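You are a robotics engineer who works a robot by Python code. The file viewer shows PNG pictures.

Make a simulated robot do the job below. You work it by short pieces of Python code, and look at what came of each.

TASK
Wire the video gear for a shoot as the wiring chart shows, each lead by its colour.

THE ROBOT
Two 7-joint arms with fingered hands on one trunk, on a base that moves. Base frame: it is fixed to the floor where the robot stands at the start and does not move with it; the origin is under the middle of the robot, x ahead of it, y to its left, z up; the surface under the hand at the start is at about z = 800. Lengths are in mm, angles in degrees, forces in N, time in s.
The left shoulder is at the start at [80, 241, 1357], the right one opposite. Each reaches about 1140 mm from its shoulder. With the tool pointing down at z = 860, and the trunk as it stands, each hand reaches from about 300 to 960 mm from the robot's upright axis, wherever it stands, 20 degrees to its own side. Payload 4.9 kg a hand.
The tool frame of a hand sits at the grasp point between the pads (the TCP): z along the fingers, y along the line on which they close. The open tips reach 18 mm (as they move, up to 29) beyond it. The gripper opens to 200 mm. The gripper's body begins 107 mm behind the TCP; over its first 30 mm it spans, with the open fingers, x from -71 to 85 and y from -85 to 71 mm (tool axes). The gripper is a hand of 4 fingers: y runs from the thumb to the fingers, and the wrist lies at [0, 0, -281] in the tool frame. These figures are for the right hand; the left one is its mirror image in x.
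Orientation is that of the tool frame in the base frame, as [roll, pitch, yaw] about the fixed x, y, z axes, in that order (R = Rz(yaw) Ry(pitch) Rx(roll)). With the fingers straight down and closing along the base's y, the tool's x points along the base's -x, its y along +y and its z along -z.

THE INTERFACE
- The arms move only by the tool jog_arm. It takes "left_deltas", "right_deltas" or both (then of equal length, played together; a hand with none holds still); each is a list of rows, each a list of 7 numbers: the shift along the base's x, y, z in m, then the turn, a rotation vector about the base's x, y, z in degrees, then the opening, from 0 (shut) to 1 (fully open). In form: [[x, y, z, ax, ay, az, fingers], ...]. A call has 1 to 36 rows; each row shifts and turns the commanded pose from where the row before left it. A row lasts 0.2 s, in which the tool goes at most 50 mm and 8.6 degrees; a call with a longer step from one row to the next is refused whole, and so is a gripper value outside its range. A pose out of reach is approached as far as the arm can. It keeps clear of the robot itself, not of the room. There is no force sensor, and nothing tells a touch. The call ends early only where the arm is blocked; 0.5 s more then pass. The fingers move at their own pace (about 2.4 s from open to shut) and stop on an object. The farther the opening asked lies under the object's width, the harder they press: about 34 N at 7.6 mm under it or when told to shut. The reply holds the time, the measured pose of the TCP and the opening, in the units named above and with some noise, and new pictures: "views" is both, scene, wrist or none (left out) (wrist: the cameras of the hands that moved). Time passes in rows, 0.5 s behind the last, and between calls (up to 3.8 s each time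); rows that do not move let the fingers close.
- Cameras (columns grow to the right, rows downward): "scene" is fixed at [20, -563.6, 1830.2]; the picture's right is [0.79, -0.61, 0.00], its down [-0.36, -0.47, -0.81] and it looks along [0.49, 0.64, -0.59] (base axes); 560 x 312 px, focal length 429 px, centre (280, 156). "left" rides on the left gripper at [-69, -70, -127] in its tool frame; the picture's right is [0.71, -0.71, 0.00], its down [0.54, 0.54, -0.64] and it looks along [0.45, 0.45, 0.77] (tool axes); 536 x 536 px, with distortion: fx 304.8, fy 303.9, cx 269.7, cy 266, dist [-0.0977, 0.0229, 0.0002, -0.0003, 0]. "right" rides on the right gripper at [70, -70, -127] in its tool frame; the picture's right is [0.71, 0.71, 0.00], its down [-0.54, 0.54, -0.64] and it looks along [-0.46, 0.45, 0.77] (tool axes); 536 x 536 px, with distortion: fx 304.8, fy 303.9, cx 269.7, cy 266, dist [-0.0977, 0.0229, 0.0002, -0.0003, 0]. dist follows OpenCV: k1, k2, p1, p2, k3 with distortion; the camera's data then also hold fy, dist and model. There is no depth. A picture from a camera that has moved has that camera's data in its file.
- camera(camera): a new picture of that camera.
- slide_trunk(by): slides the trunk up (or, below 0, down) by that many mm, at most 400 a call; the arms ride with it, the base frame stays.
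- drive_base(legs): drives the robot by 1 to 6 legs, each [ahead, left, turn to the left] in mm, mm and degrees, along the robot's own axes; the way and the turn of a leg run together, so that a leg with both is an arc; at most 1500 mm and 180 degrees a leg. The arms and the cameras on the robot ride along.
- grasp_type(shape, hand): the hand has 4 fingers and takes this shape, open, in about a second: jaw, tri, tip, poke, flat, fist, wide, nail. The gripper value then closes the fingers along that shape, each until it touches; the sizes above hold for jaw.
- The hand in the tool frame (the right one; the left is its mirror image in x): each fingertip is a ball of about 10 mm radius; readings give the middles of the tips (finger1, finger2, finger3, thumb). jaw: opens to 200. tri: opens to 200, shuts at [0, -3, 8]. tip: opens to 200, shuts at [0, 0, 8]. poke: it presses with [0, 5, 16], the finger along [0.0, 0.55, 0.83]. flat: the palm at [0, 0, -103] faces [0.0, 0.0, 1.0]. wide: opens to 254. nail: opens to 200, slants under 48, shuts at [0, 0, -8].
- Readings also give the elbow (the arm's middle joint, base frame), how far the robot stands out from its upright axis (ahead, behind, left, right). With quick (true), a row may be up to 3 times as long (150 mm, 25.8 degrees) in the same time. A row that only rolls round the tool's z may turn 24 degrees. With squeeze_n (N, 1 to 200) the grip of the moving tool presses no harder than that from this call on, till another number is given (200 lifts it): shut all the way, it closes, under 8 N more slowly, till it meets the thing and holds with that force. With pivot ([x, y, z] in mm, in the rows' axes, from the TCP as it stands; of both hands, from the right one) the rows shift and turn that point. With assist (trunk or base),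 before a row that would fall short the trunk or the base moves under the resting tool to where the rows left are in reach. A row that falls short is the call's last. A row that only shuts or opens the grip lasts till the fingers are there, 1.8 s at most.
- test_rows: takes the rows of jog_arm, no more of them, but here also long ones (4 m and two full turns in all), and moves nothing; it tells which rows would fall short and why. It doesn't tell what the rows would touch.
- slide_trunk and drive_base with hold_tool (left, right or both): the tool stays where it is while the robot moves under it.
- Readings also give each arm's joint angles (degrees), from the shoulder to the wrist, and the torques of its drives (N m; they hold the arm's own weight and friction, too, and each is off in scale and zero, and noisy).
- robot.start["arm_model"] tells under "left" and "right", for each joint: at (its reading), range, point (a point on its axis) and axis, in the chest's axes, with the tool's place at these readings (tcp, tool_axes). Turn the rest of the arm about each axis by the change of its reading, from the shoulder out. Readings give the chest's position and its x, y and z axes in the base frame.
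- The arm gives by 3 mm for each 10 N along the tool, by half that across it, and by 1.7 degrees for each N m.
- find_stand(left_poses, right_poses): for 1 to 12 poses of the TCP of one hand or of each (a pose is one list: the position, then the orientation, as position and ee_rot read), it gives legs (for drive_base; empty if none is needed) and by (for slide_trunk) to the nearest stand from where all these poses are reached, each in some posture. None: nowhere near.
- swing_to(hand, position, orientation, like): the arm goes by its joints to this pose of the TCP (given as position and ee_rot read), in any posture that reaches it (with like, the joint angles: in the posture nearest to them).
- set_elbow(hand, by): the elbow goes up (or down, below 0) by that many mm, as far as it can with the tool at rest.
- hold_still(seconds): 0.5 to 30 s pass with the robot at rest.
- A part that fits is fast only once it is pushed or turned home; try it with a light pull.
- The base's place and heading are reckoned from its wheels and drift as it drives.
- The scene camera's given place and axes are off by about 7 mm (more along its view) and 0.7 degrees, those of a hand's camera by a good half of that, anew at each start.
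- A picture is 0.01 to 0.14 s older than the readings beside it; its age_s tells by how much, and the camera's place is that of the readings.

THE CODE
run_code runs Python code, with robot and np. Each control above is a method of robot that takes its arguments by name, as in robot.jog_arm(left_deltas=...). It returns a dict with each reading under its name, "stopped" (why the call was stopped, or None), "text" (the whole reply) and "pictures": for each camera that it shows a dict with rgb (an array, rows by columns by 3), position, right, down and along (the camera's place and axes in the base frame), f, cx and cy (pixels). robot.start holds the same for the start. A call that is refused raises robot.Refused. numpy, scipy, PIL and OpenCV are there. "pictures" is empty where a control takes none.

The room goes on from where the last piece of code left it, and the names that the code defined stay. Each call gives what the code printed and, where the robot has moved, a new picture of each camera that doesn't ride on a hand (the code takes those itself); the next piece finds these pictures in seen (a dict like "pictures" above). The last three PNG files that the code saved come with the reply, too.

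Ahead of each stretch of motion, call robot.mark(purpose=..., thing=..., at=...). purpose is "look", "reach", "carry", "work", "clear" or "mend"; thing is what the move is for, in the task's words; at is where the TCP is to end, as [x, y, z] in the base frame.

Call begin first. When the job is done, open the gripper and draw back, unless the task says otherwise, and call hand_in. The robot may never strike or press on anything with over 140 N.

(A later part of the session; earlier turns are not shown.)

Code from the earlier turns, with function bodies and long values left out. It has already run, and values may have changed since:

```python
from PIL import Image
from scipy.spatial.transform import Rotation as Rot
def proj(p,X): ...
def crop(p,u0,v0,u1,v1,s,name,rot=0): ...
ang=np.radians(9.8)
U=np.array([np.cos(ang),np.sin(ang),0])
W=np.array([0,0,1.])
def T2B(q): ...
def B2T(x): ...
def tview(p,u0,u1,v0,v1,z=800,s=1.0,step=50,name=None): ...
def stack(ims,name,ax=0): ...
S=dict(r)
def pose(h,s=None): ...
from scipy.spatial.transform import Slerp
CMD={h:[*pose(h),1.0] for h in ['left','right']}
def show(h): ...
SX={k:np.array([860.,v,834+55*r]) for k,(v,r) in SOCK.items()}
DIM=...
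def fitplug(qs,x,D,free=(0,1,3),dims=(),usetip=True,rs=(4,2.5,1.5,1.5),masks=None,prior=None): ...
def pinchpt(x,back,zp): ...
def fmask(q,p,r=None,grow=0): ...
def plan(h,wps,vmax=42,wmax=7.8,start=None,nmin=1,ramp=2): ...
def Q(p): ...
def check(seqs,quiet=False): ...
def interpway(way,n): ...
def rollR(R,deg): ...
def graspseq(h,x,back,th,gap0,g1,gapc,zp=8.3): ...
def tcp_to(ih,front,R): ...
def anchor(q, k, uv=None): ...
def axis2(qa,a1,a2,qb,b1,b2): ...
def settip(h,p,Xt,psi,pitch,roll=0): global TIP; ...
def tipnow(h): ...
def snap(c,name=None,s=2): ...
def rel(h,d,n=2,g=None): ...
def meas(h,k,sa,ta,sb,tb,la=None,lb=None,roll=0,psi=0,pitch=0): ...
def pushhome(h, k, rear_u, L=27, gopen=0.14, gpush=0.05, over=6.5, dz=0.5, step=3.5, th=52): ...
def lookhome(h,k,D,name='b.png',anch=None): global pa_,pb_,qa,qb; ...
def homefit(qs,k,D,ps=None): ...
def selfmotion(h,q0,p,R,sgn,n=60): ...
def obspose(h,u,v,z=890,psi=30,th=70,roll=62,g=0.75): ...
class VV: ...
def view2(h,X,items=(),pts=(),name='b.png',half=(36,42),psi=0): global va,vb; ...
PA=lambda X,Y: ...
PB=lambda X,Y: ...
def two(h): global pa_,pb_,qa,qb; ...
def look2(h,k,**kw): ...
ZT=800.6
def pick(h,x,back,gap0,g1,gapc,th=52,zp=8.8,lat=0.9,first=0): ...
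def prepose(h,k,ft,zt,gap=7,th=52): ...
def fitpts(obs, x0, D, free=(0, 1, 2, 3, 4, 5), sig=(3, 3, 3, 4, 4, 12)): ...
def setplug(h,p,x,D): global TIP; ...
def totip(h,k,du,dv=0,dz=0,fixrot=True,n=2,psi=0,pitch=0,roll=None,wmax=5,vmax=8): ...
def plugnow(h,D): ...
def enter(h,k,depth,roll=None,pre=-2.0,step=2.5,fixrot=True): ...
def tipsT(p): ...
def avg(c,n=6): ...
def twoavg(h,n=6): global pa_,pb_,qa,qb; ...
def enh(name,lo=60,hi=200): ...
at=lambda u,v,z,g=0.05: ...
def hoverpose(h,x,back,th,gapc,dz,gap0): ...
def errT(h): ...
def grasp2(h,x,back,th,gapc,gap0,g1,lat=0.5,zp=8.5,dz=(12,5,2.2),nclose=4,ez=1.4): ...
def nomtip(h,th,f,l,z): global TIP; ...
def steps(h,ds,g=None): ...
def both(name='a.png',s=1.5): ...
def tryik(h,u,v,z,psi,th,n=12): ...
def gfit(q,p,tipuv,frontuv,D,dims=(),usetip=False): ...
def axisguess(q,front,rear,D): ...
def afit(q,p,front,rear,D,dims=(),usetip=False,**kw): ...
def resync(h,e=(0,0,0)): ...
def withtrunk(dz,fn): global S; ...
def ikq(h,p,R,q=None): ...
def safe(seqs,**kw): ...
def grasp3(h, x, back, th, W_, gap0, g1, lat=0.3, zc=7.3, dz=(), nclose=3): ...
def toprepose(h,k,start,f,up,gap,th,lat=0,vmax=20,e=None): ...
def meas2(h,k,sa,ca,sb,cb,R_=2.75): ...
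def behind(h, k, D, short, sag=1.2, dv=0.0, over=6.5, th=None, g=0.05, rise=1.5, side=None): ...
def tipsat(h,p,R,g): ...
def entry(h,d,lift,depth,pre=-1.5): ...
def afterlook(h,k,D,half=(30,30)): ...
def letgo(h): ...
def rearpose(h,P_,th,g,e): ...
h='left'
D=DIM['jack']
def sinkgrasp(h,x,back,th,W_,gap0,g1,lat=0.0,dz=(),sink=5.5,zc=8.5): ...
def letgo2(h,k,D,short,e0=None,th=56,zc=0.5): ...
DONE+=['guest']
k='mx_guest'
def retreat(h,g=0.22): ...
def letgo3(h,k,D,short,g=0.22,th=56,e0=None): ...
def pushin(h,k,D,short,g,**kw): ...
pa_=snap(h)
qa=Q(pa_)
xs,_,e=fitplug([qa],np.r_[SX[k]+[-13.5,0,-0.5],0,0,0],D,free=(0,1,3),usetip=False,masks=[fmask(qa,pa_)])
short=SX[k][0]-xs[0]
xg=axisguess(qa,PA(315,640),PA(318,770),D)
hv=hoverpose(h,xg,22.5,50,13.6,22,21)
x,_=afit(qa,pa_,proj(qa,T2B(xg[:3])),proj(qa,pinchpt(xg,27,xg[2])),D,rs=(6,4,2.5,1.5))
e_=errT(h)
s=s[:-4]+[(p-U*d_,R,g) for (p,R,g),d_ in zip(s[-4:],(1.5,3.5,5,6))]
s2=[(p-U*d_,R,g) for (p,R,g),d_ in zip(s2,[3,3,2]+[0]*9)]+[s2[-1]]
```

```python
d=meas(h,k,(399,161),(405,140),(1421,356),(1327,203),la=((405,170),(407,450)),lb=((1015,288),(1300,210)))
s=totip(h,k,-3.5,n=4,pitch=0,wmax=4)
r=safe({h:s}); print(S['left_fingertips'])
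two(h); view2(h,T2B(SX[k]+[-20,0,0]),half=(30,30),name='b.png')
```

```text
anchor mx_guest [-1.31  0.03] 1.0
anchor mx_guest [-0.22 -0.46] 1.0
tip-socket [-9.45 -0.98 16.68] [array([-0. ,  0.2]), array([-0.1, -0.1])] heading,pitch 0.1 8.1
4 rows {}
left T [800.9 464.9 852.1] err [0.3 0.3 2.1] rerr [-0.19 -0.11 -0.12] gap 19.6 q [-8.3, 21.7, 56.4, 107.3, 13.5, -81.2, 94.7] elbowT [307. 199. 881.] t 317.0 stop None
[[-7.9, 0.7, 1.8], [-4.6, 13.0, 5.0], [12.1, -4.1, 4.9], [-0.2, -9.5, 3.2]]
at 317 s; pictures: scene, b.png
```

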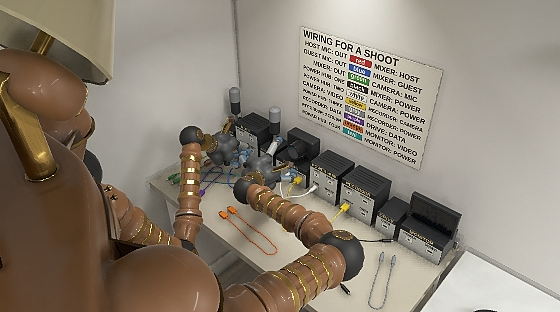

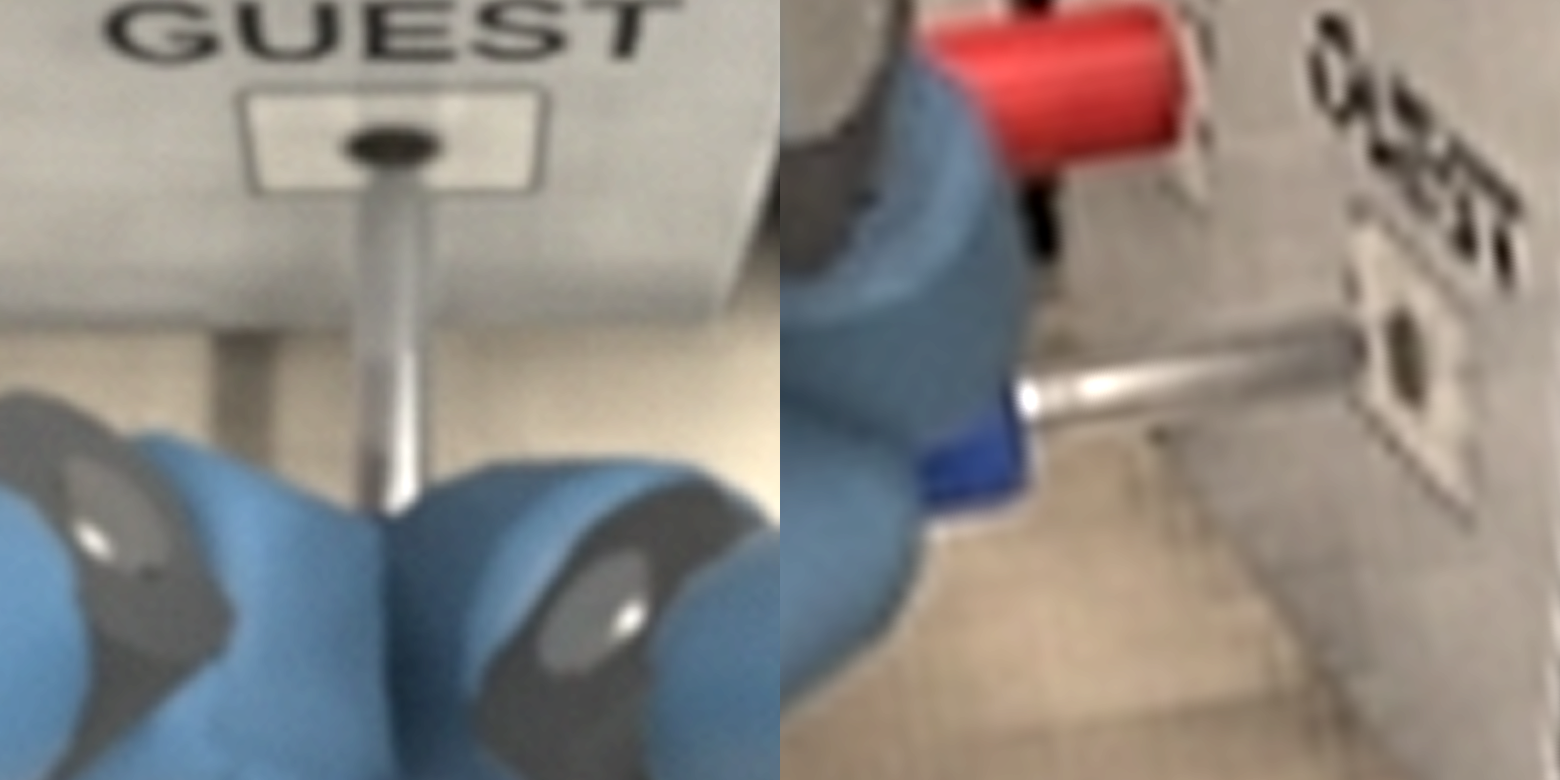

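```python
import inspect
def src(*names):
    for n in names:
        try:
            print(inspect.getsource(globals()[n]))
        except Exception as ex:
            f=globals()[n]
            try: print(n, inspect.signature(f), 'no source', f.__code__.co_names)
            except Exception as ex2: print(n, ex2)
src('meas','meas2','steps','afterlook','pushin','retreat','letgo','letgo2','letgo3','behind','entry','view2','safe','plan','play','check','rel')
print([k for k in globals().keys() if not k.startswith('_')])
```

```text
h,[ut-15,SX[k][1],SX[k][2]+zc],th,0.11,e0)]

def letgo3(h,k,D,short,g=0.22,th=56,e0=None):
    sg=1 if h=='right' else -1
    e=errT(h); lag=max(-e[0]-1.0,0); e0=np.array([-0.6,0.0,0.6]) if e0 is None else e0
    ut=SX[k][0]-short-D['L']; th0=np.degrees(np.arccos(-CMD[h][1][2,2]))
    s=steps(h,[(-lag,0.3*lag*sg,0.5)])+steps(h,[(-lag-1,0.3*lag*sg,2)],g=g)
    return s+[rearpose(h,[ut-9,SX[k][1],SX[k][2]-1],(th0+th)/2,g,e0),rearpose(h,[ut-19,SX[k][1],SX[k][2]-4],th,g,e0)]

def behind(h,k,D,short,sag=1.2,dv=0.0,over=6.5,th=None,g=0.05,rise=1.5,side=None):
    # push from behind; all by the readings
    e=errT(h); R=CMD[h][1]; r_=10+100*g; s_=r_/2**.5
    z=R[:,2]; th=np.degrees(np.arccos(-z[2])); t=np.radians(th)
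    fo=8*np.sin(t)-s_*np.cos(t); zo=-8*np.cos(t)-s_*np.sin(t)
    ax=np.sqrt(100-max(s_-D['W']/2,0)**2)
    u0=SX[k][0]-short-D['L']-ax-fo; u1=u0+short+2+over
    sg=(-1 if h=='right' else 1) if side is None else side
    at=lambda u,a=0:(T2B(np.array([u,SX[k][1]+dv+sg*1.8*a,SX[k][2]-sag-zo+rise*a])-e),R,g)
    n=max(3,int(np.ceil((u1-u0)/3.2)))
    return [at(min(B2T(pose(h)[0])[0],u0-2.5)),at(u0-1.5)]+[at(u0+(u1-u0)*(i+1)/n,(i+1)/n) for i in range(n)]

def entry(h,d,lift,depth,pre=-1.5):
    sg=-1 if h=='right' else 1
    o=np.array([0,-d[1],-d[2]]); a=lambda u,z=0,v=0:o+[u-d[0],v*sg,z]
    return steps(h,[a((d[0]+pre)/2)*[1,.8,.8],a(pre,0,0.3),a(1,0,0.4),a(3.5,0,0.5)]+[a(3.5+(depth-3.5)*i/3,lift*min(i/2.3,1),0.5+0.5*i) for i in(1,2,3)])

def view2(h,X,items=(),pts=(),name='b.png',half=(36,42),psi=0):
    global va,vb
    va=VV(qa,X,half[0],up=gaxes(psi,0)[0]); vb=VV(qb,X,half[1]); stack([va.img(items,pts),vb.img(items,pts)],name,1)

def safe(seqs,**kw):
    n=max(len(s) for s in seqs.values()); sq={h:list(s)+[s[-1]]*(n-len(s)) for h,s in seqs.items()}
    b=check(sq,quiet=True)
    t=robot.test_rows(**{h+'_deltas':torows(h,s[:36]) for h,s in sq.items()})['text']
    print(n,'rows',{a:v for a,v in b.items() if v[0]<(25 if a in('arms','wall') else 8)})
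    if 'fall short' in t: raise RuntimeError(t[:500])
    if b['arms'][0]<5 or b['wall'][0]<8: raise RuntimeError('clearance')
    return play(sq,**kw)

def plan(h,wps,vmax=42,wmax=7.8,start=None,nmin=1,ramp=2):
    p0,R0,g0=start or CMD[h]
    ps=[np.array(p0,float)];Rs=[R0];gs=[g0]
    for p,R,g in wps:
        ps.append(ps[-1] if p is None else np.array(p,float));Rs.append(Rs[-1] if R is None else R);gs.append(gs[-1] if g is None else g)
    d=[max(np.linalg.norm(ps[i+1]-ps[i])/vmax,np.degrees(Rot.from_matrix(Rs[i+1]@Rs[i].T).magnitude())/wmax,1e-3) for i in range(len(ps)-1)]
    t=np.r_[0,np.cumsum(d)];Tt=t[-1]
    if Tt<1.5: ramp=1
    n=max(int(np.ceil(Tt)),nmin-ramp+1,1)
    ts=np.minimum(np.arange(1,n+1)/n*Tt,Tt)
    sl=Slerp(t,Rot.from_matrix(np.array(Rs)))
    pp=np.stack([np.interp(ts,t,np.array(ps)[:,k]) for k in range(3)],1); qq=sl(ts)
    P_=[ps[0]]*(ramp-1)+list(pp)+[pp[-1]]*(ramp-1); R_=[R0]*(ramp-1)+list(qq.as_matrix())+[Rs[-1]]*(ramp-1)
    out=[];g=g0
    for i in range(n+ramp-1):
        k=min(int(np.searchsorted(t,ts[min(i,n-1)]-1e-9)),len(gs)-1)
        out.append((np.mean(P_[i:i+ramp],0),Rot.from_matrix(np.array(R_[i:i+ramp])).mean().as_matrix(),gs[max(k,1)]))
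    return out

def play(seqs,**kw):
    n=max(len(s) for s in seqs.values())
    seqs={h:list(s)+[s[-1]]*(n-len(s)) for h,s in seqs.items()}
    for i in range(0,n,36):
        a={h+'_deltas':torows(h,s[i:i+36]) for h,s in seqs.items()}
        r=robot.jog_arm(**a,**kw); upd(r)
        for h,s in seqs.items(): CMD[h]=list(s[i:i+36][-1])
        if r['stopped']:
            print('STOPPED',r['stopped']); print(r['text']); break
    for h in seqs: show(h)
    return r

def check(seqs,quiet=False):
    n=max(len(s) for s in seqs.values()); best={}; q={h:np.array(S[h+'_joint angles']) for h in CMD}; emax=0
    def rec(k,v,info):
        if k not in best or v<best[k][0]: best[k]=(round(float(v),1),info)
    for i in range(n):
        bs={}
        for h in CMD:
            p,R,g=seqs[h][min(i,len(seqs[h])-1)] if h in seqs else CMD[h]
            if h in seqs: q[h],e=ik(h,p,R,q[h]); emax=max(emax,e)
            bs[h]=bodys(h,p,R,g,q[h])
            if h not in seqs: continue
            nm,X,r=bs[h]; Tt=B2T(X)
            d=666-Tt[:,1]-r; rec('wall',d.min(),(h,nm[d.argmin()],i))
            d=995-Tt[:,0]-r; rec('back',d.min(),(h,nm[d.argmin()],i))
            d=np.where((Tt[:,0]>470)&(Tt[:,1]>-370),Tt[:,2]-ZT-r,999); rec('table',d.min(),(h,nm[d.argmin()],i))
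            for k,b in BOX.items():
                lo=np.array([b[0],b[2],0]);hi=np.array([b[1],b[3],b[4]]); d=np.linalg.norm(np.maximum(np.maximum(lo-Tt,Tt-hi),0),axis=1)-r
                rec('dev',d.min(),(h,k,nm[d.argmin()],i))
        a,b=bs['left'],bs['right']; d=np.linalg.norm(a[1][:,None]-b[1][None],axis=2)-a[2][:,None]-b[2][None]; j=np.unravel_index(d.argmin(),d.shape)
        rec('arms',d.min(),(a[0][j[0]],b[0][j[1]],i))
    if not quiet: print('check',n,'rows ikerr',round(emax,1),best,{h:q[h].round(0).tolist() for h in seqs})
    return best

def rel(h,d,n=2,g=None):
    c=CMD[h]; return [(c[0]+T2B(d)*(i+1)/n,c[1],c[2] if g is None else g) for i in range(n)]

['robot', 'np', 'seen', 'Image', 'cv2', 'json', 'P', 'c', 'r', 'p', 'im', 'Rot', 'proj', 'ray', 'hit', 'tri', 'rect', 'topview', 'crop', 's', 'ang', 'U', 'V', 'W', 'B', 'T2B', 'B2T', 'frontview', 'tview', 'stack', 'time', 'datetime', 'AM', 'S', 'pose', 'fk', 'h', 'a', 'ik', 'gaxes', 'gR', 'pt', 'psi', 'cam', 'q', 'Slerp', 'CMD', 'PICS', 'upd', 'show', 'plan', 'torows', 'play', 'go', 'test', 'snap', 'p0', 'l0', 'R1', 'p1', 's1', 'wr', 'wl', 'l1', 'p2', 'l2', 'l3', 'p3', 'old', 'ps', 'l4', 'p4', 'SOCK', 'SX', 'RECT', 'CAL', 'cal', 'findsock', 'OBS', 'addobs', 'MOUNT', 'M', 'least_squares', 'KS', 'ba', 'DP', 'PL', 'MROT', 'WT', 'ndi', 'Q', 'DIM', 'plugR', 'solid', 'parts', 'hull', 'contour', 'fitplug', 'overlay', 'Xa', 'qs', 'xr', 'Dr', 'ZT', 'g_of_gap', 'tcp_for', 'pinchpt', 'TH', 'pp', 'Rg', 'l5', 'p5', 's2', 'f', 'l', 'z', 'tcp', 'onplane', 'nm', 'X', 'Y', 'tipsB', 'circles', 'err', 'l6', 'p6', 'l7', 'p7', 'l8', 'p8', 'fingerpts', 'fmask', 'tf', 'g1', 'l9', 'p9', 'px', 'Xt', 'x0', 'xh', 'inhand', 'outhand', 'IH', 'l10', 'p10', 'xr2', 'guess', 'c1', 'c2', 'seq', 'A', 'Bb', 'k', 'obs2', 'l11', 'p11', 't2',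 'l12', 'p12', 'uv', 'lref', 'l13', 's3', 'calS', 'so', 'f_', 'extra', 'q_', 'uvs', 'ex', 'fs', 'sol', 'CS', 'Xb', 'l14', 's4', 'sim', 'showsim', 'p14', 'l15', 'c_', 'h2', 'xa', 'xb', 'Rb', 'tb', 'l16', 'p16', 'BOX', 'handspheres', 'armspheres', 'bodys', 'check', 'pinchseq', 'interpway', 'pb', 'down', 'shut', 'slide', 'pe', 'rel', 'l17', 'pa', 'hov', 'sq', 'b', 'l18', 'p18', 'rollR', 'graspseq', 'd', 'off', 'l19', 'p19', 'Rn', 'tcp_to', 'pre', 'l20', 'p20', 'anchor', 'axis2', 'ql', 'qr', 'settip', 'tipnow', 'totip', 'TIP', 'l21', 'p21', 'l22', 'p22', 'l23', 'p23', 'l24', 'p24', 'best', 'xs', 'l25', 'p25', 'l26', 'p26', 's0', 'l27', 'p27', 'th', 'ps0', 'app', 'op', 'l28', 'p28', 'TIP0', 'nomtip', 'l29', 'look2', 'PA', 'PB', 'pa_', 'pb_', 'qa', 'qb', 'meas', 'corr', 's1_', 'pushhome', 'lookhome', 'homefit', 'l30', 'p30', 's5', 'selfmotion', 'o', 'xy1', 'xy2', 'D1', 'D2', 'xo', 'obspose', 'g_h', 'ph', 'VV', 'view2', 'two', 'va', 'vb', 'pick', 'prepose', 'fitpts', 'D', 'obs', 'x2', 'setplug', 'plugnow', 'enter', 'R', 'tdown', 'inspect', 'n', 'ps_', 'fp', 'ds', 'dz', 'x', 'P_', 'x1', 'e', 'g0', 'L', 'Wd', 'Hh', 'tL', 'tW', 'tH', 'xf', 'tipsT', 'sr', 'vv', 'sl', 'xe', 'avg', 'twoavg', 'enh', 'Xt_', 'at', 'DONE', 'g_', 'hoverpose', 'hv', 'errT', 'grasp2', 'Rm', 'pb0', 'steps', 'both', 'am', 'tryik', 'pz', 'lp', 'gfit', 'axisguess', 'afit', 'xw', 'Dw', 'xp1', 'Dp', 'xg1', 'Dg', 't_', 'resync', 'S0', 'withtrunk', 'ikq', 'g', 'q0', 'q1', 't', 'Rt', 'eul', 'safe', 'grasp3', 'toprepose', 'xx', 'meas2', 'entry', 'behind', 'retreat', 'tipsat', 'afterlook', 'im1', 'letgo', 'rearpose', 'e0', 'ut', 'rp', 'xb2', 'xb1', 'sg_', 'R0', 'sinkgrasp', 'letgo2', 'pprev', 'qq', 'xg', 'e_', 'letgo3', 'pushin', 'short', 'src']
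at 317 s; pictures: none, as the robot has not moved
```

```python
h='left';k='mx_guest';D=DIM['jack']
d=meas(h,k,(393,146),(396,165),(1405,356),(1368,348))
print(plugnow(h,D).round(1), tipsT(pa_).round(1)); show('left'); show('right')
stack([va.img(),vb.img()],'b.png',1); both()
```

```text
anchor mx_guest [-0.41  1.72] 1.0
anchor mx_guest [-0.13 -0.49] 1.0
tip-socket [-2.86 -0.21  1.45] [array([-0.1,  0.7]), array([-0.1, -0.3])] heading,pitch 0 0
[821.2 464.5 841.7   0.   -0.    0. ] [[805.6 470.9 854.7]
 [800.8 477.3 844.3]
 [800.9 453.4 844.7]
 [807.8 458.3 855.2]]
left T [800.9 464.9 852.1] err [0.3 0.3 2.1] rerr [-0.19 -0.11 -0.12] gap 19.6 q [-8.3, 21.7, 56.4, 107.3, 13.5, -81.2, 94.7] elbowT [307. 199. 881.] t 317.0 stop None
right T [776.9 290.1 915. ] err [-1.1  0.1  0. ] rerr [ 0.01 -0.14 -0.27] gap 145.6 q [-6.4, 68.5, -99.9, 81.9, -4.8, -51.1, -73.0] elbowT [ 452. -234. 1116.] t 317.0 stop None
at 317 s; pictures: b.png, a.png
```

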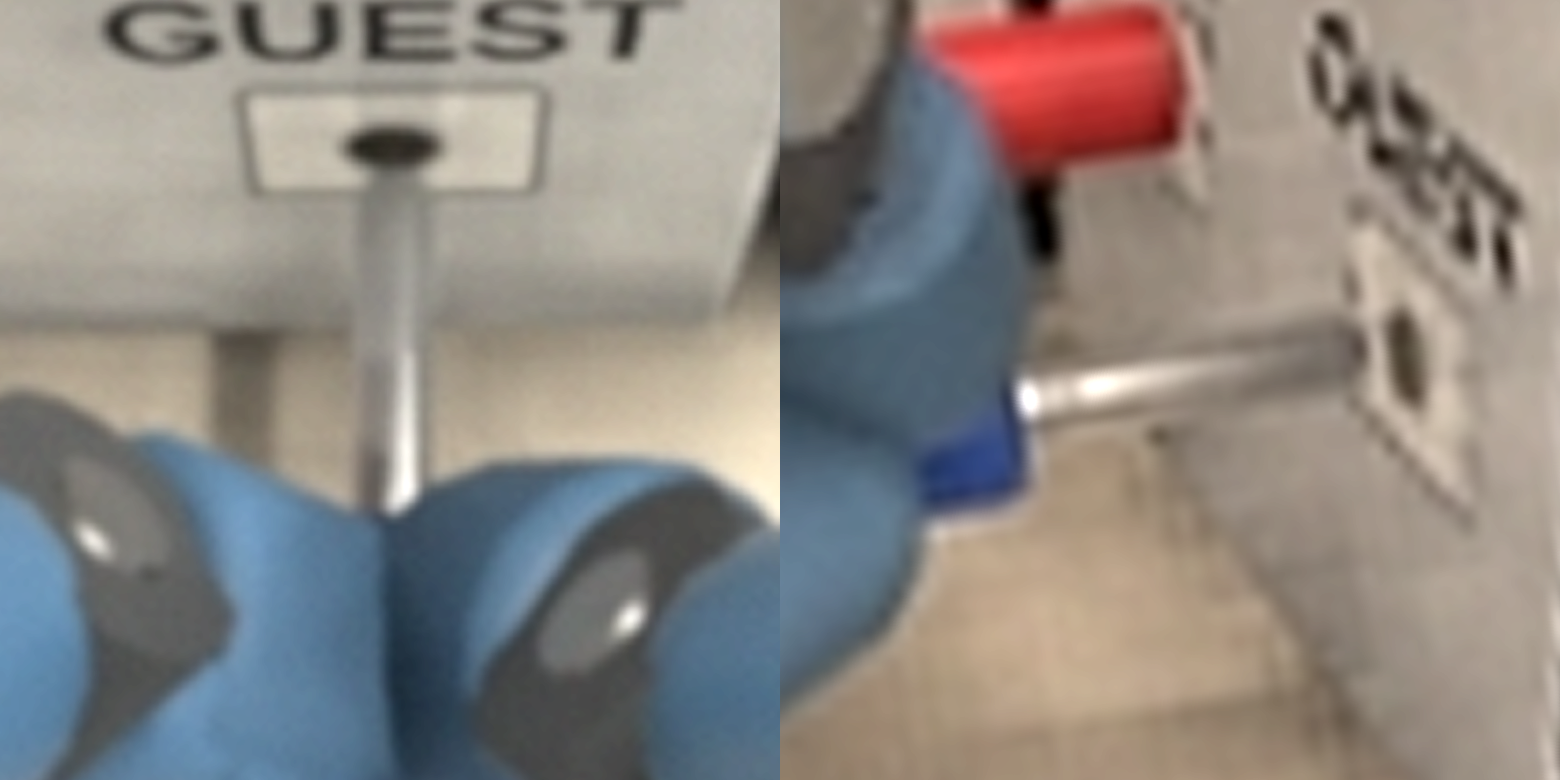

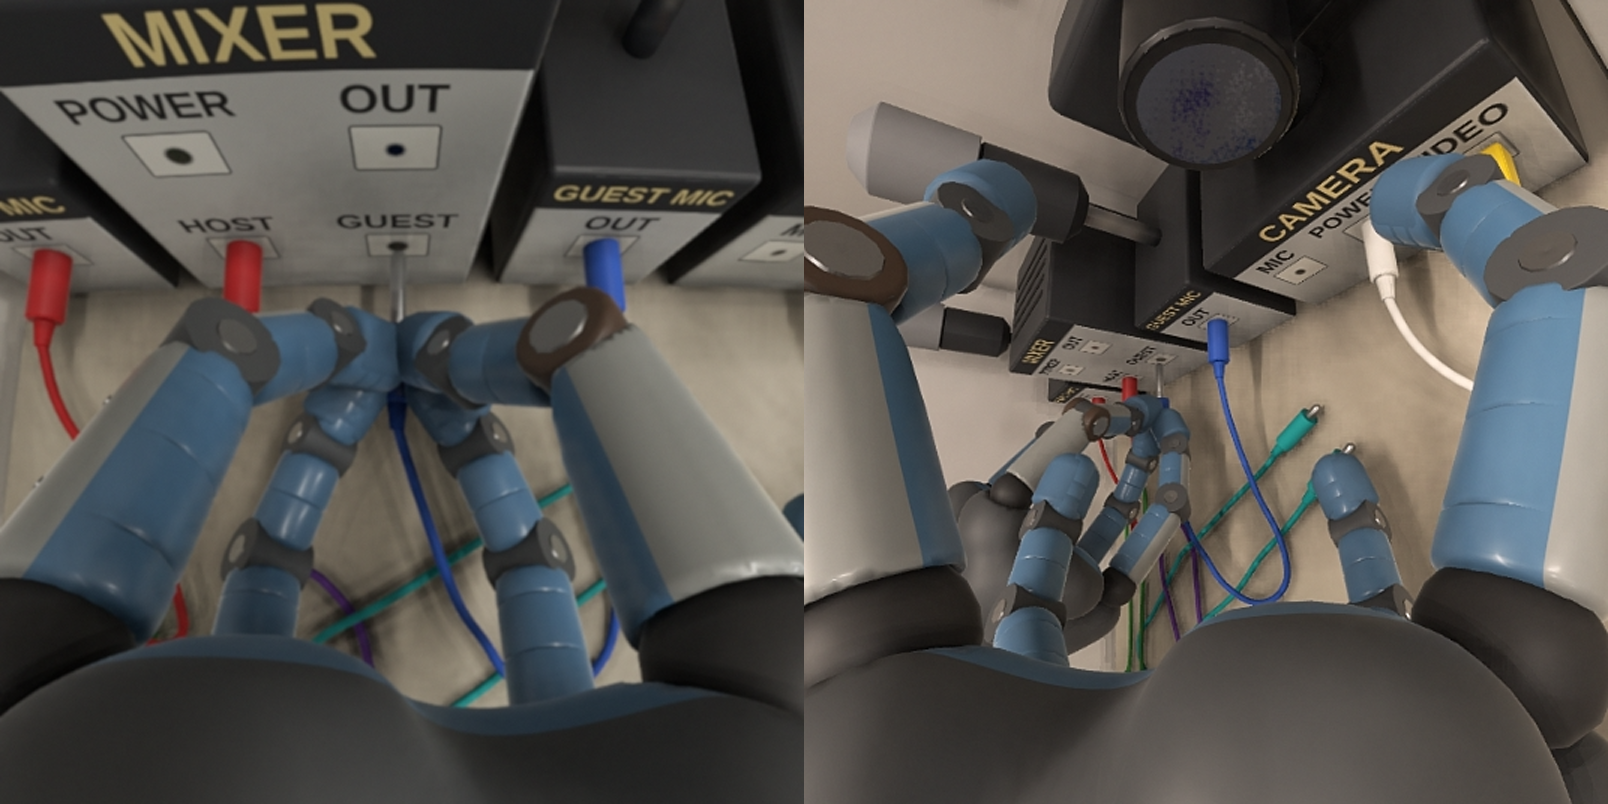

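```python
robot.mark(purpose='work',thing='blue lead into the mixer GUEST socket',at=(pose(h)[0]+U*33).tolist())
s=steps(h,[(1.2,0.2,-1.1),(3.5,0.2,-1.2),(7,0.3,-1.2),(12,0.3,-1.2),(18,0.3,-1.2),(23,0.3,-1.2)])
check({h:steps(h,[(34,0.3,-1.2)])})
safe({h:s})
afterlook(h,k,D,half=(36,42))
```

```text
check 1 rows ikerr 0.0 {'wall': (144.1, ('left', 'palm', 0)), 'back': (137.6, ('left', 'tip', 0)), 'table': (25.2, ('left', 'tip', 0)), 'dev': (-3.4, ('left', 'mixer', 'tip', 0)), 'arms': (36.8, ('palm', 'tip', 0))} {'left': [-6.0, 26.0, 55.0, 101.0, 10.0, -78.0, 93.0]}
6 rows {'dev': (7.6, ('left', 'mixer', 'tip', 5))}
left T [819.  466.  849.6] err [-4.7  1.1  0.8] rerr [-0.15 -0.04  0.03] gap 19.6 q [-7.1, 24.2, 55.4, 104.1, 11.7, -80.1, 93.9] elbowT [325. 198. 887.] t 319.1 stop None
[[-8.2, 1.4, 0.8], [-4.6, 13.0, 5.0], [12.1, -4.1, 4.9], [-0.4, -8.7, 2.7]]
[[822.7, 472.8, 852.7], [818.9, 478.4, 841.8], [818.9, 454.5, 842.1], [825.2, 460.1, 852.7]]
at 319 s; pictures: scene, b.png
```

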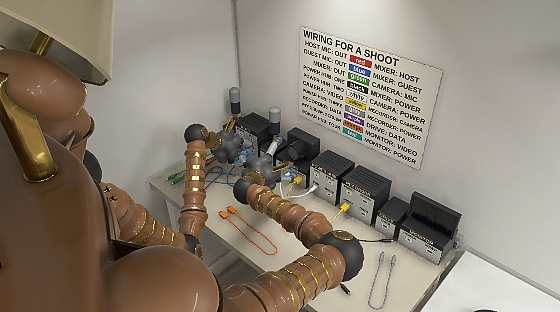

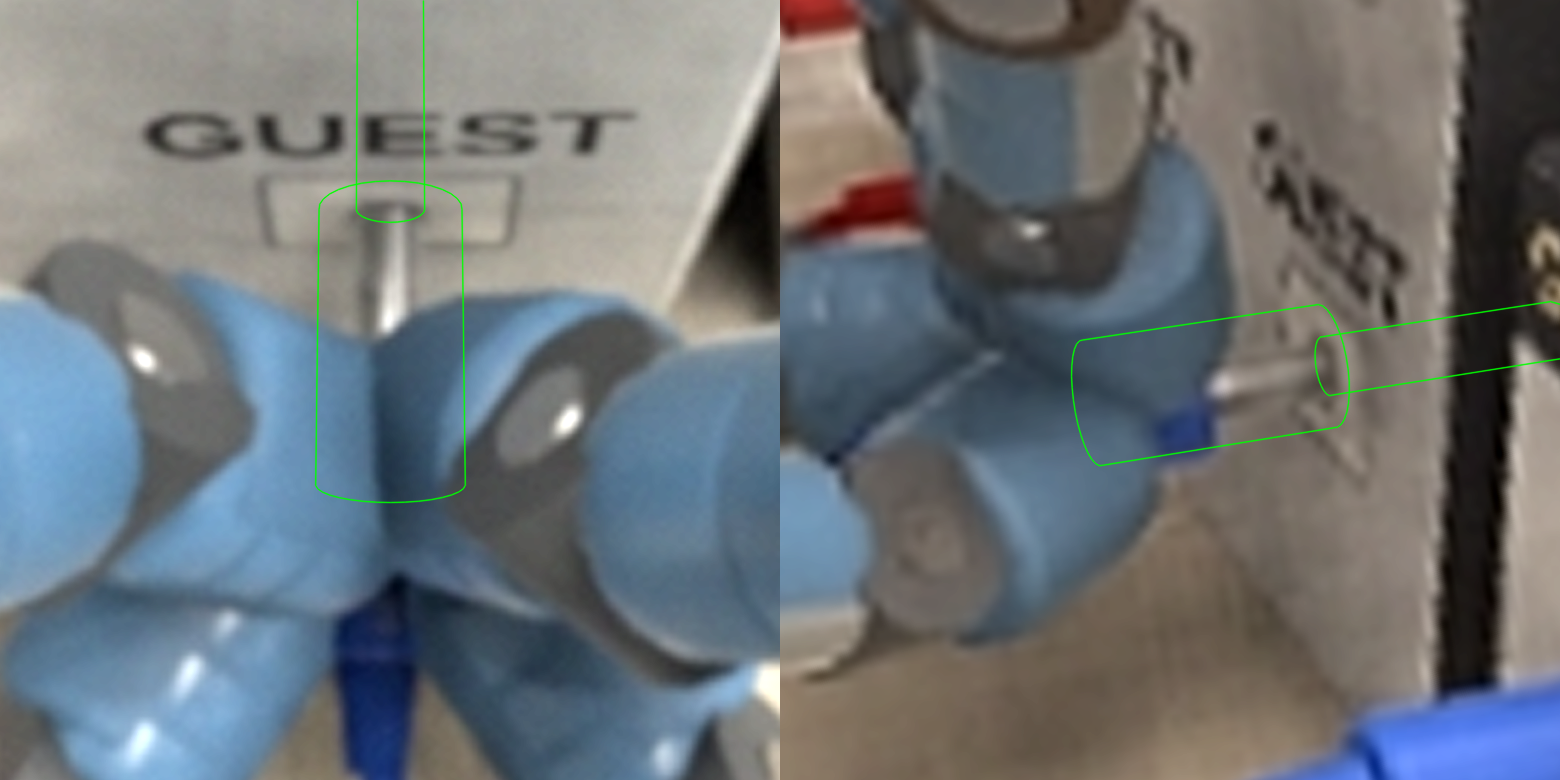

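```python
s=steps(h,[(1.5,-1.2,1.2),(5,-1.6,1.5),(9,-1.8,1.6),(12,-1.8,1.6)])
safe({h:s})
afterlook(h,k,D,half=(36,42))
```

```text
4 rows {'dev': (-4.4, ('left', 'mixer', 'tip', 3))}
left T [830.6 465.5 852.1] err [-5.1  2.5  1.7] rerr [-0.13  0.36  0.14] gap 19.7 q [-6.5, 25.8, 54.7, 102.4, 10.3, -79.8, 93.8] elbowT [336. 195. 893.] t 322.5 stop None
[[-8.2, 1.4, 0.8], [-3.1, 13.7, 5.1], [12.1, -4.1, 4.9], [-0.4, -8.7, 2.7]]
[[834.3, 472.3, 855.2], [829.4, 477.4, 843.1], [830.5, 454.1, 844.6], [836.8, 459.7, 855.2]]
at 323 s; pictures: scene, b.png
```

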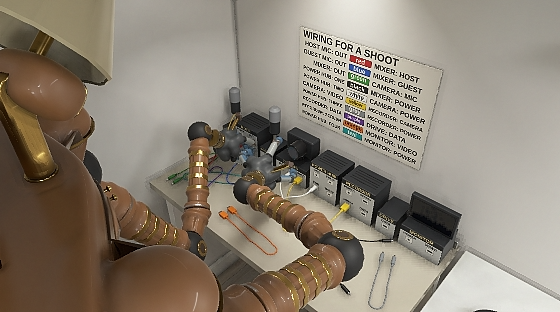

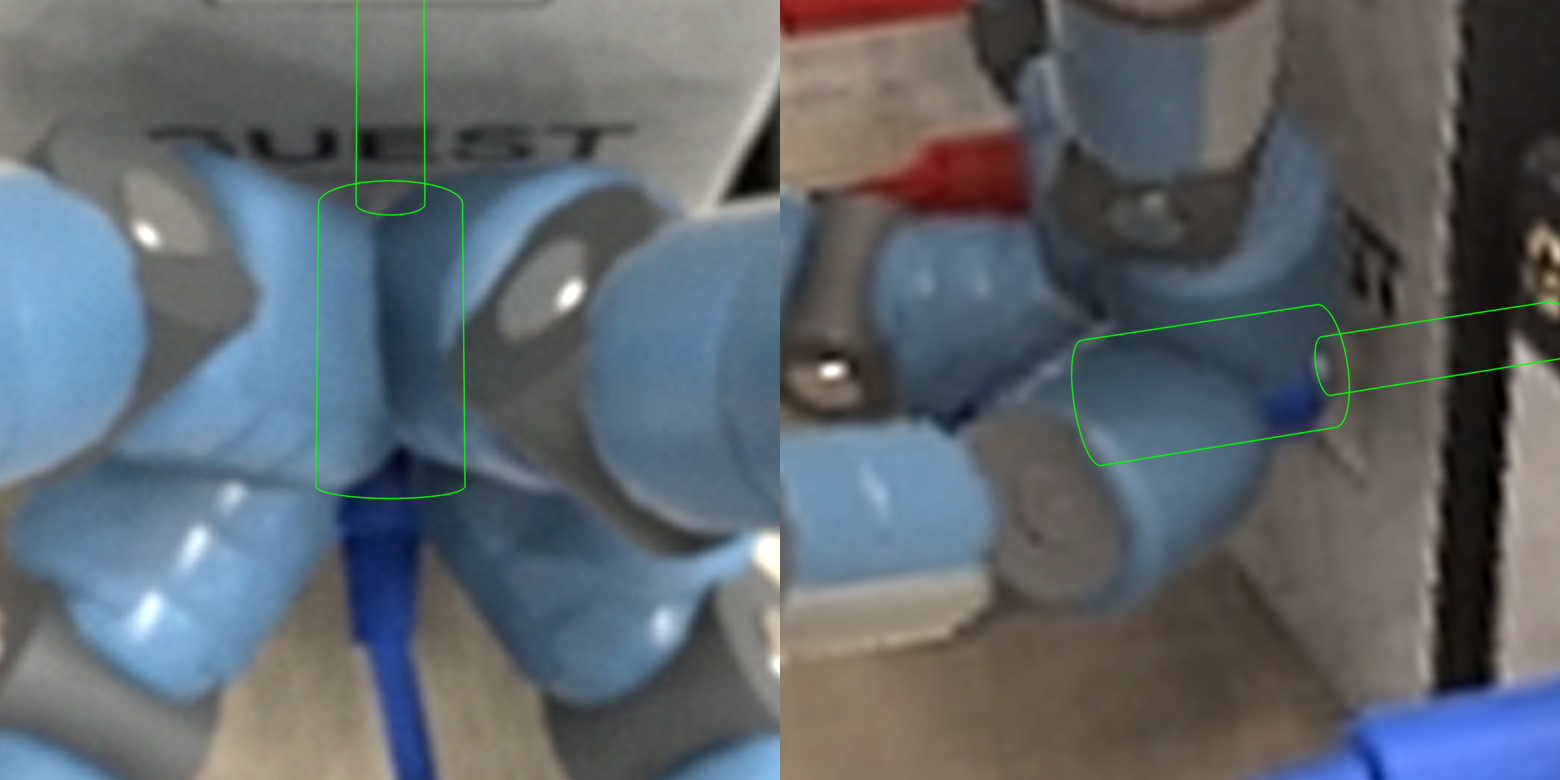

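```python
s=steps(h,[(3,-0.6,0.2),(5.5,-1.0,0.3)])
safe({h:s})
afterlook(h,k,D,half=(36,42))
```

```text
2 rows {'dev': (-9.9, ('left', 'mixer', 'tip', 1))}
left T [833.9 464.7 851.9] err [-7.3  2.7  1.2] rerr [-0.16  0.48  0.2 ] gap 19.7 q [-6.4, 26.3, 54.5, 101.9, 9.8, -79.6, 93.9] elbowT [338. 197. 894.] t 325.4 stop None
[[-7.0, 1.0, 0.9], [-3.1, 13.7, 5.1], [12.1, -4.1, 4.9], [-0.4, -8.7, 2.7]]
[[837.4, 470.4, 854.5], [832.7, 476.6, 842.9], [833.8, 453.3, 844.5], [840.2, 458.9, 854.9]]
at 326 s; pictures: scene, b.png
```

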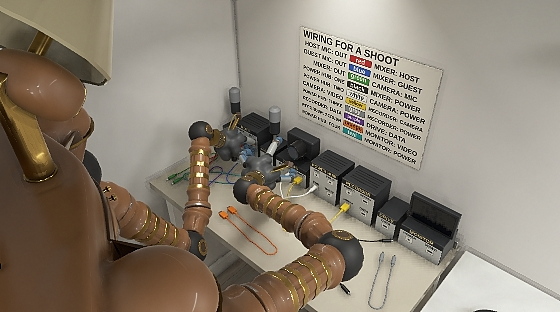

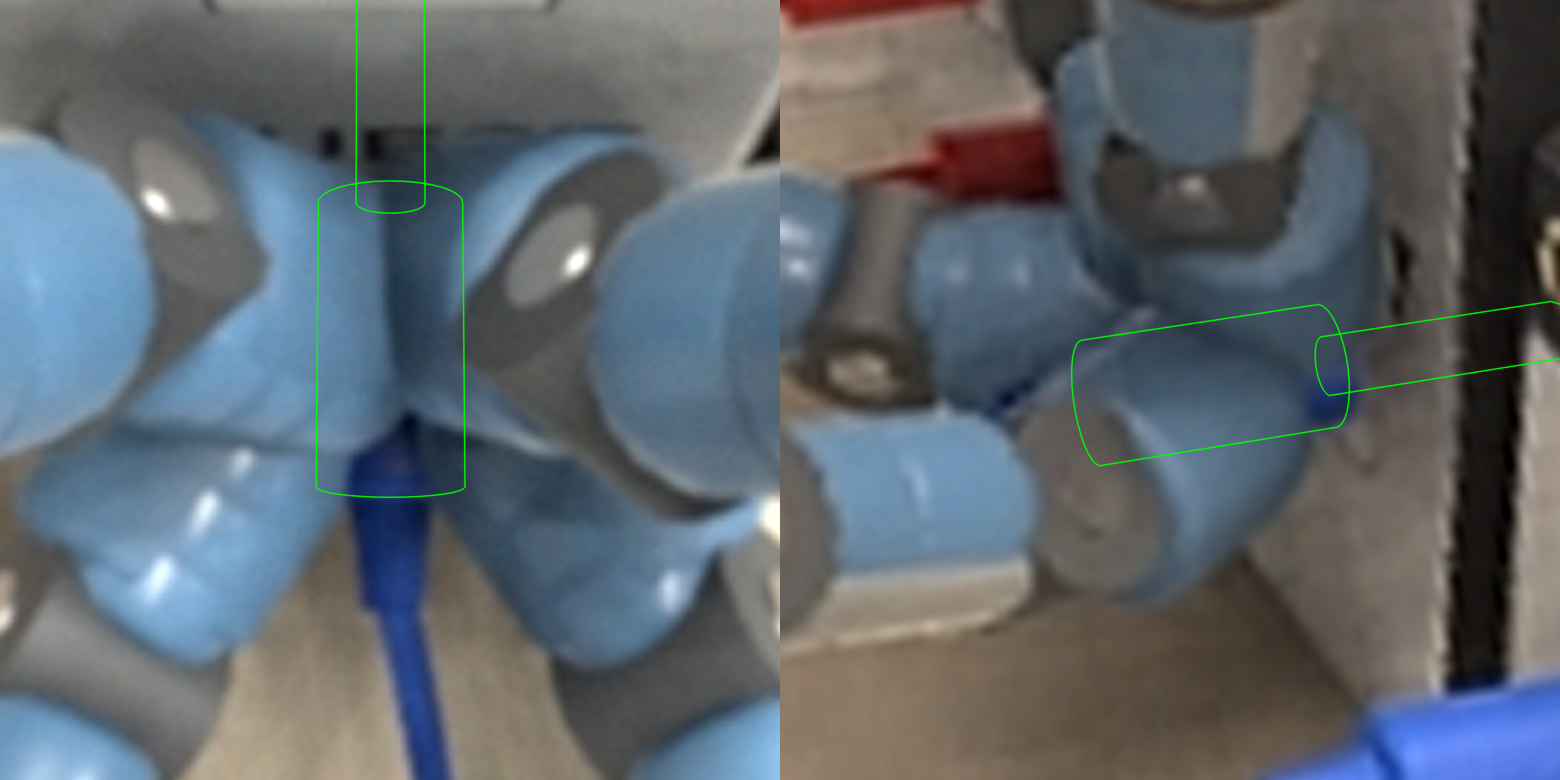

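```python
robot.mark(purpose='clear',thing='blue lead at the mixer GUEST socket',at=(pose(h)[0]-U*35+W*30).tolist())
s=steps(h,[(-6.5,2.2,0.3)])+steps(h,[(-8.5,2.4,1.5),(-10.5,2.4,2.5),(-11,2.4,3)],g=0.15)
safe({h:s},squeeze_n=2)
afterlook(h,k,D,half=(36,42))
```

```text
4 rows {'dev': (-6.3, ('left', 'mixer', 'tip', 1))}
left T [827.5 466.  854.6] err [-2.7  1.5  0.9] rerr [-0.18  0.09 -0.01] gap 31.0 q [-6.5, 25.4, 54.8, 103.1, 10.8, -80.1, 93.8] elbowT [333. 195. 889.] t 327.1 stop None
[[-24.4, 0.2, 7.4], [-0.1, 25.4, 7.7], [27.1, 1.9, 8.1], [-0.4, -22.5, 6.9]]
[[844.4, 483.3, 862.6], [821.5, 483.9, 836.0], [820.1, 448.1, 833.9], [843.3, 450.3, 862.3]]
at 327 s; pictures: scene, b.png
```

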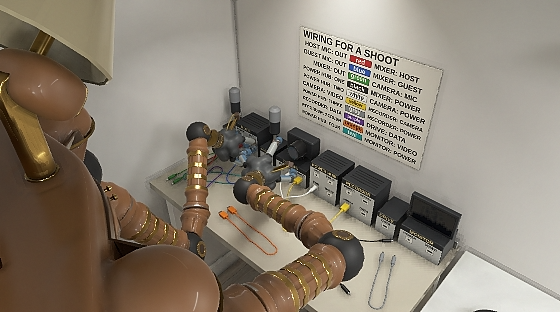

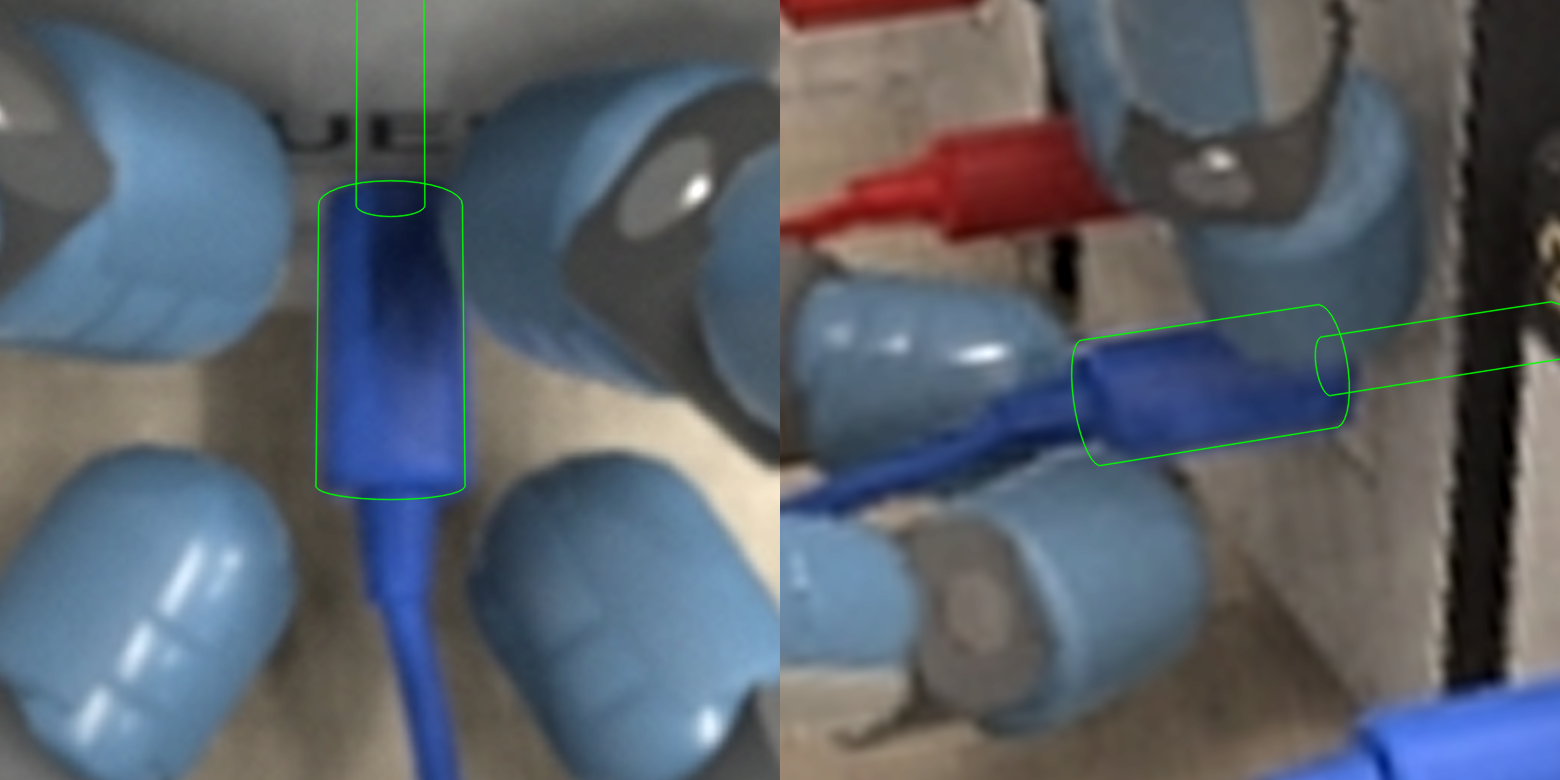

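```python
DONE.append('mx_guest')
ps_=snap('scene'); qs_=Q(ps_)
a=tview(qs_,470,900,-370,250,z=805,s=2.2,step=50,name='a.png')
crop(ps_,140,80,480,312,4,'b.png')
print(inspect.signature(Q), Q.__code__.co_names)
```

```text
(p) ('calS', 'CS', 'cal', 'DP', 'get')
at 327 s; pictures: a.png, b.png
```

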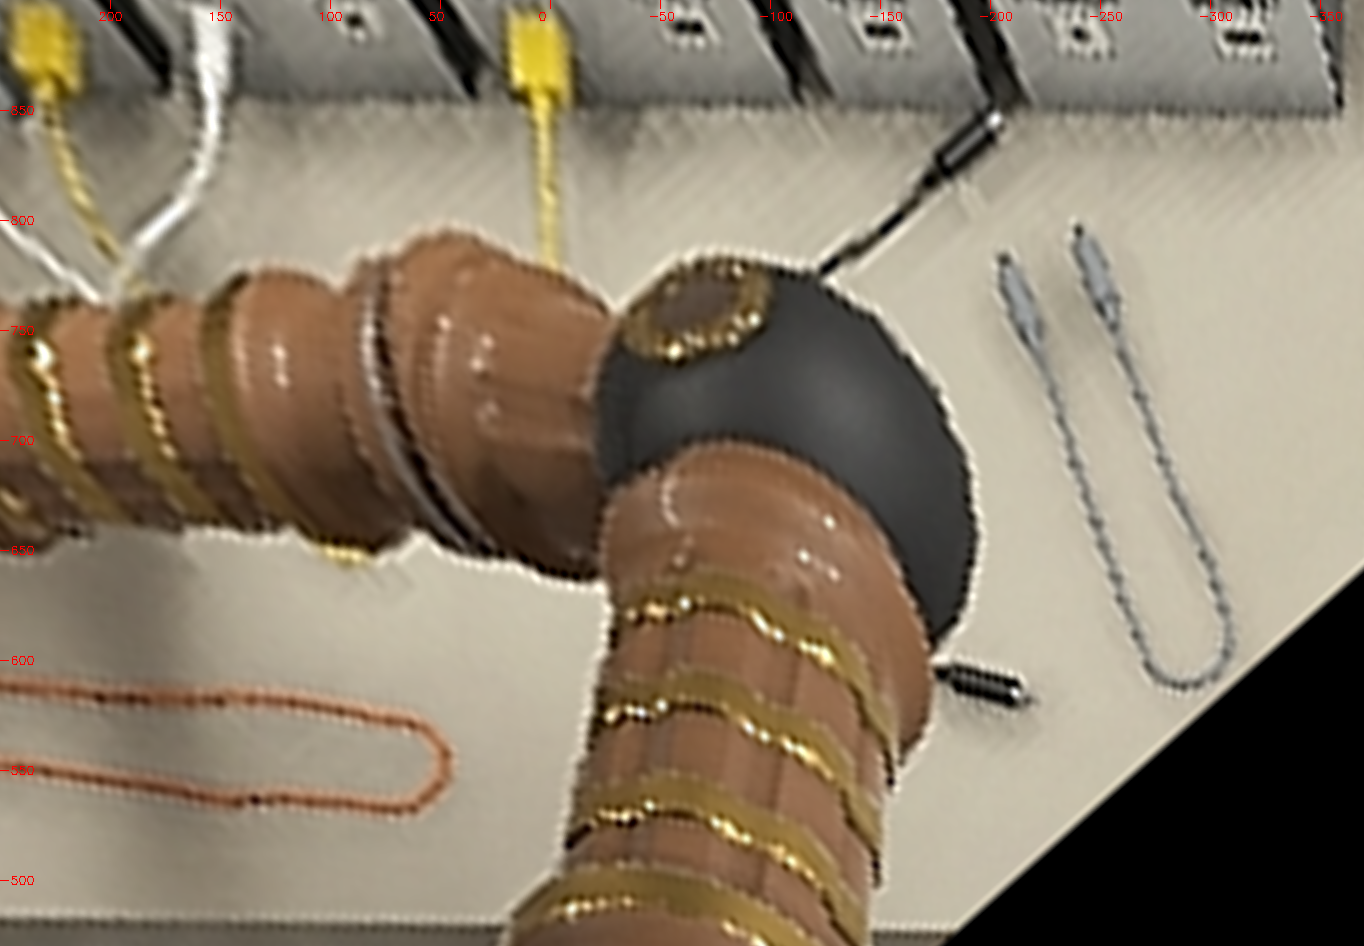

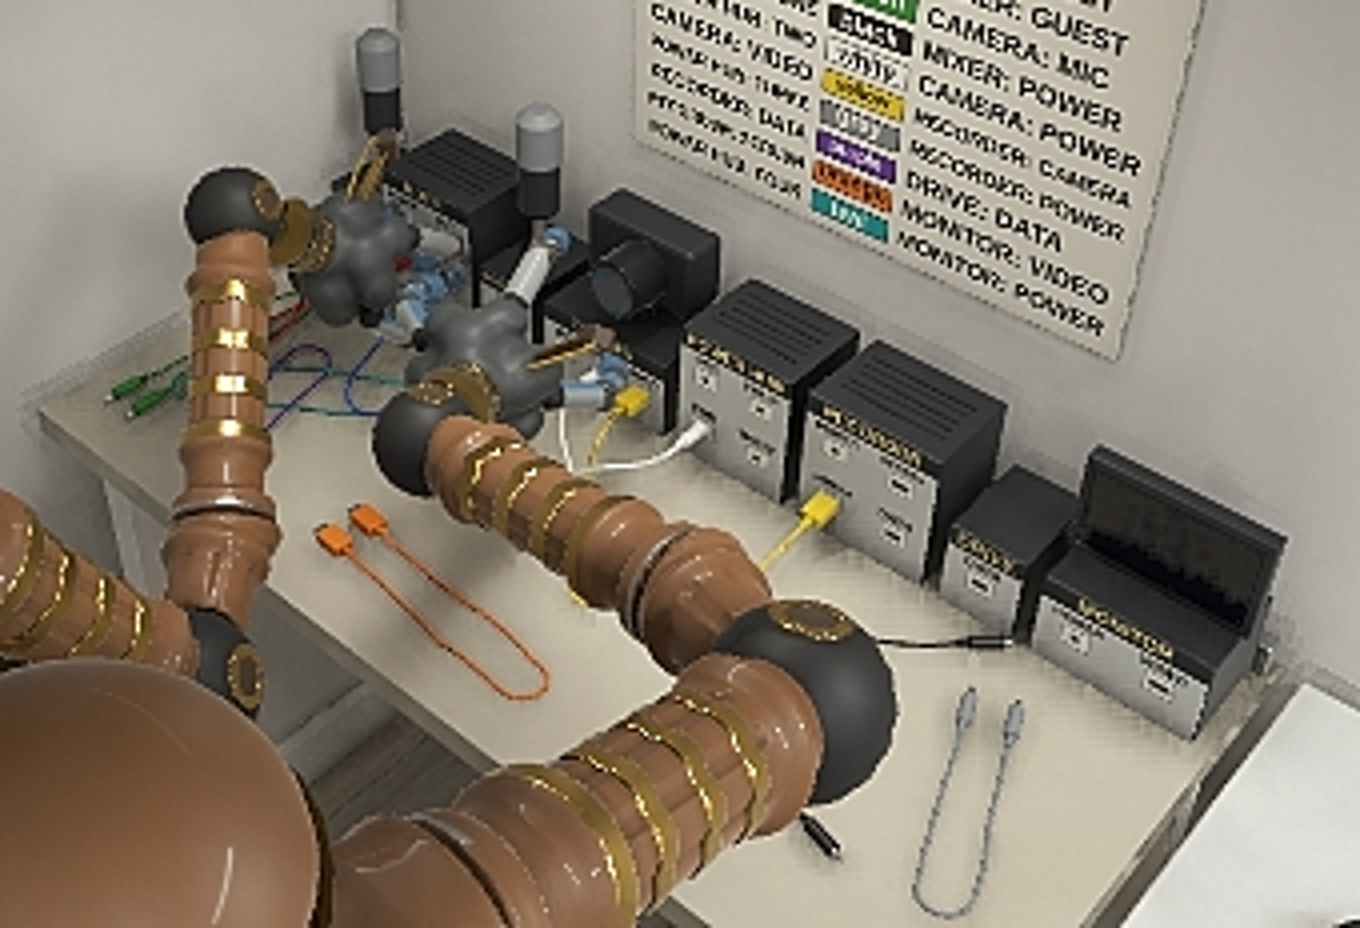

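```python
print(ang, B2T(np.array([80,241,1288.])),B2T(np.array([80,-241,1288.])))
for ps in (21,-30,-60,-80,-100):
    tryik('right',740,-220,822,ps,42)
xg=np.array([777,-208,ZT+5.85,21,0,0]);D=DIM['barrel']
hv=hoverpose('right',xg,22.5,42,11.7,30,17)
c=CMD['right']; cl=CMD['left']
sr=plan('right',[(T2B([735,240,935]),None,0.5),(T2B([730,-80,915]),Slerp([0,1],Rot.from_matrix([c[1],hv[1]]))(0.8).as_matrix(),hv[2]),(hv[0]+W*25-U*5,hv[1],None),hv],vmax=44)
ob=obspose('left',778,245,905)
sl=steps('left',[(-6,0,3),(-16,0,12)],g=0.2)
sl+=plan('left',[(T2B([770,450,905]),None,0.3),(T2B([735,330,925]),Slerp([0,1],Rot.from_matrix([cl[1],ob[1]]))(0.7).as_matrix(),0.75),(T2B([750,260,915]),ob[1],None),ob],start=sl[-1],vmax=30)
print(len(sr),len(sl)); check({'left':sl,'right':sr})
```

```text
0.1710422666954443 [ 119.85312118  223.8665436  1288.        ] [  37.81214258 -251.10006347 1288.        ]
right (740, -220, 822, 21, 42) err 0.1 [  27.  103. -141.  106.    8.  -26. -110.]
right (740, -220, 822, -30, 42) err 0.1 [  22.   87. -121.  101.   38.  -76. -105.]
right (740, -220, 822, -60, 42) err 0.2 [  15.   76. -108.   86.   44.  -98.  -96.]
right (740, -220, 822, -80, 42) err 0.2 [   9.   71.  -98.   71.   46. -107.  -90.]
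right (740, -220, 822, -100, 42) err 0.0 [   1.   69.  -88.   53.   47. -113.  -84.]
14 14
check 14 rows ikerr 0.2 {'wall': (141.8, ('left', 'pip', 1)), 'back': (140.9, ('left', 'tip', 0)), 'table': (15.3, ('left', 'tip', 13)), 'dev': (-0.1, ('left', 'mixer', 'tip', 0)), 'arms': (72.1, ('palm', 'dip', 0))} {'left': [-39.0, 14.0, 78.0, 114.0, 45.0, -78.0, 141.0], 'right': [27.0, 105.0, -138.0, 105.0, 17.0, -24.0, -117.0]}
at 327 s; pictures: none, as the robot has not moved
```

```python
robot.mark(purpose='reach',thing='grey lead, first plug',at=hv[0].tolist())
safe({'left':sl,'right':sr})
h='right';k='three';two(h);both()
```

```text
14 rows {'dev': (-0.1, ('left', 'mixer', 'tip', 0))}
left T [777.6 244.6 905.5] err [-0.4 -0.4  0.5] rerr [ 0.25 -0.05 -0.19] gap 149.5 q [-40.1, 14.6, 79.2, 115.0, 45.2, -79.5, 140.4] elbowT [228. 159. 851.] t 331.0 stop None
right T [ 761.4 -214.   854.8] err [-0.6 -0.3 -0.9] rerr [ 0.12  0.33 -0.06] gap 31.5 q [29.3, 103.7, -134.5, 105.5, 21.9, -25.8, -124.8] elbowT [ 401. -503. 1361.] t 331.0 stop None
at 331 s; pictures: scene, a.png
```

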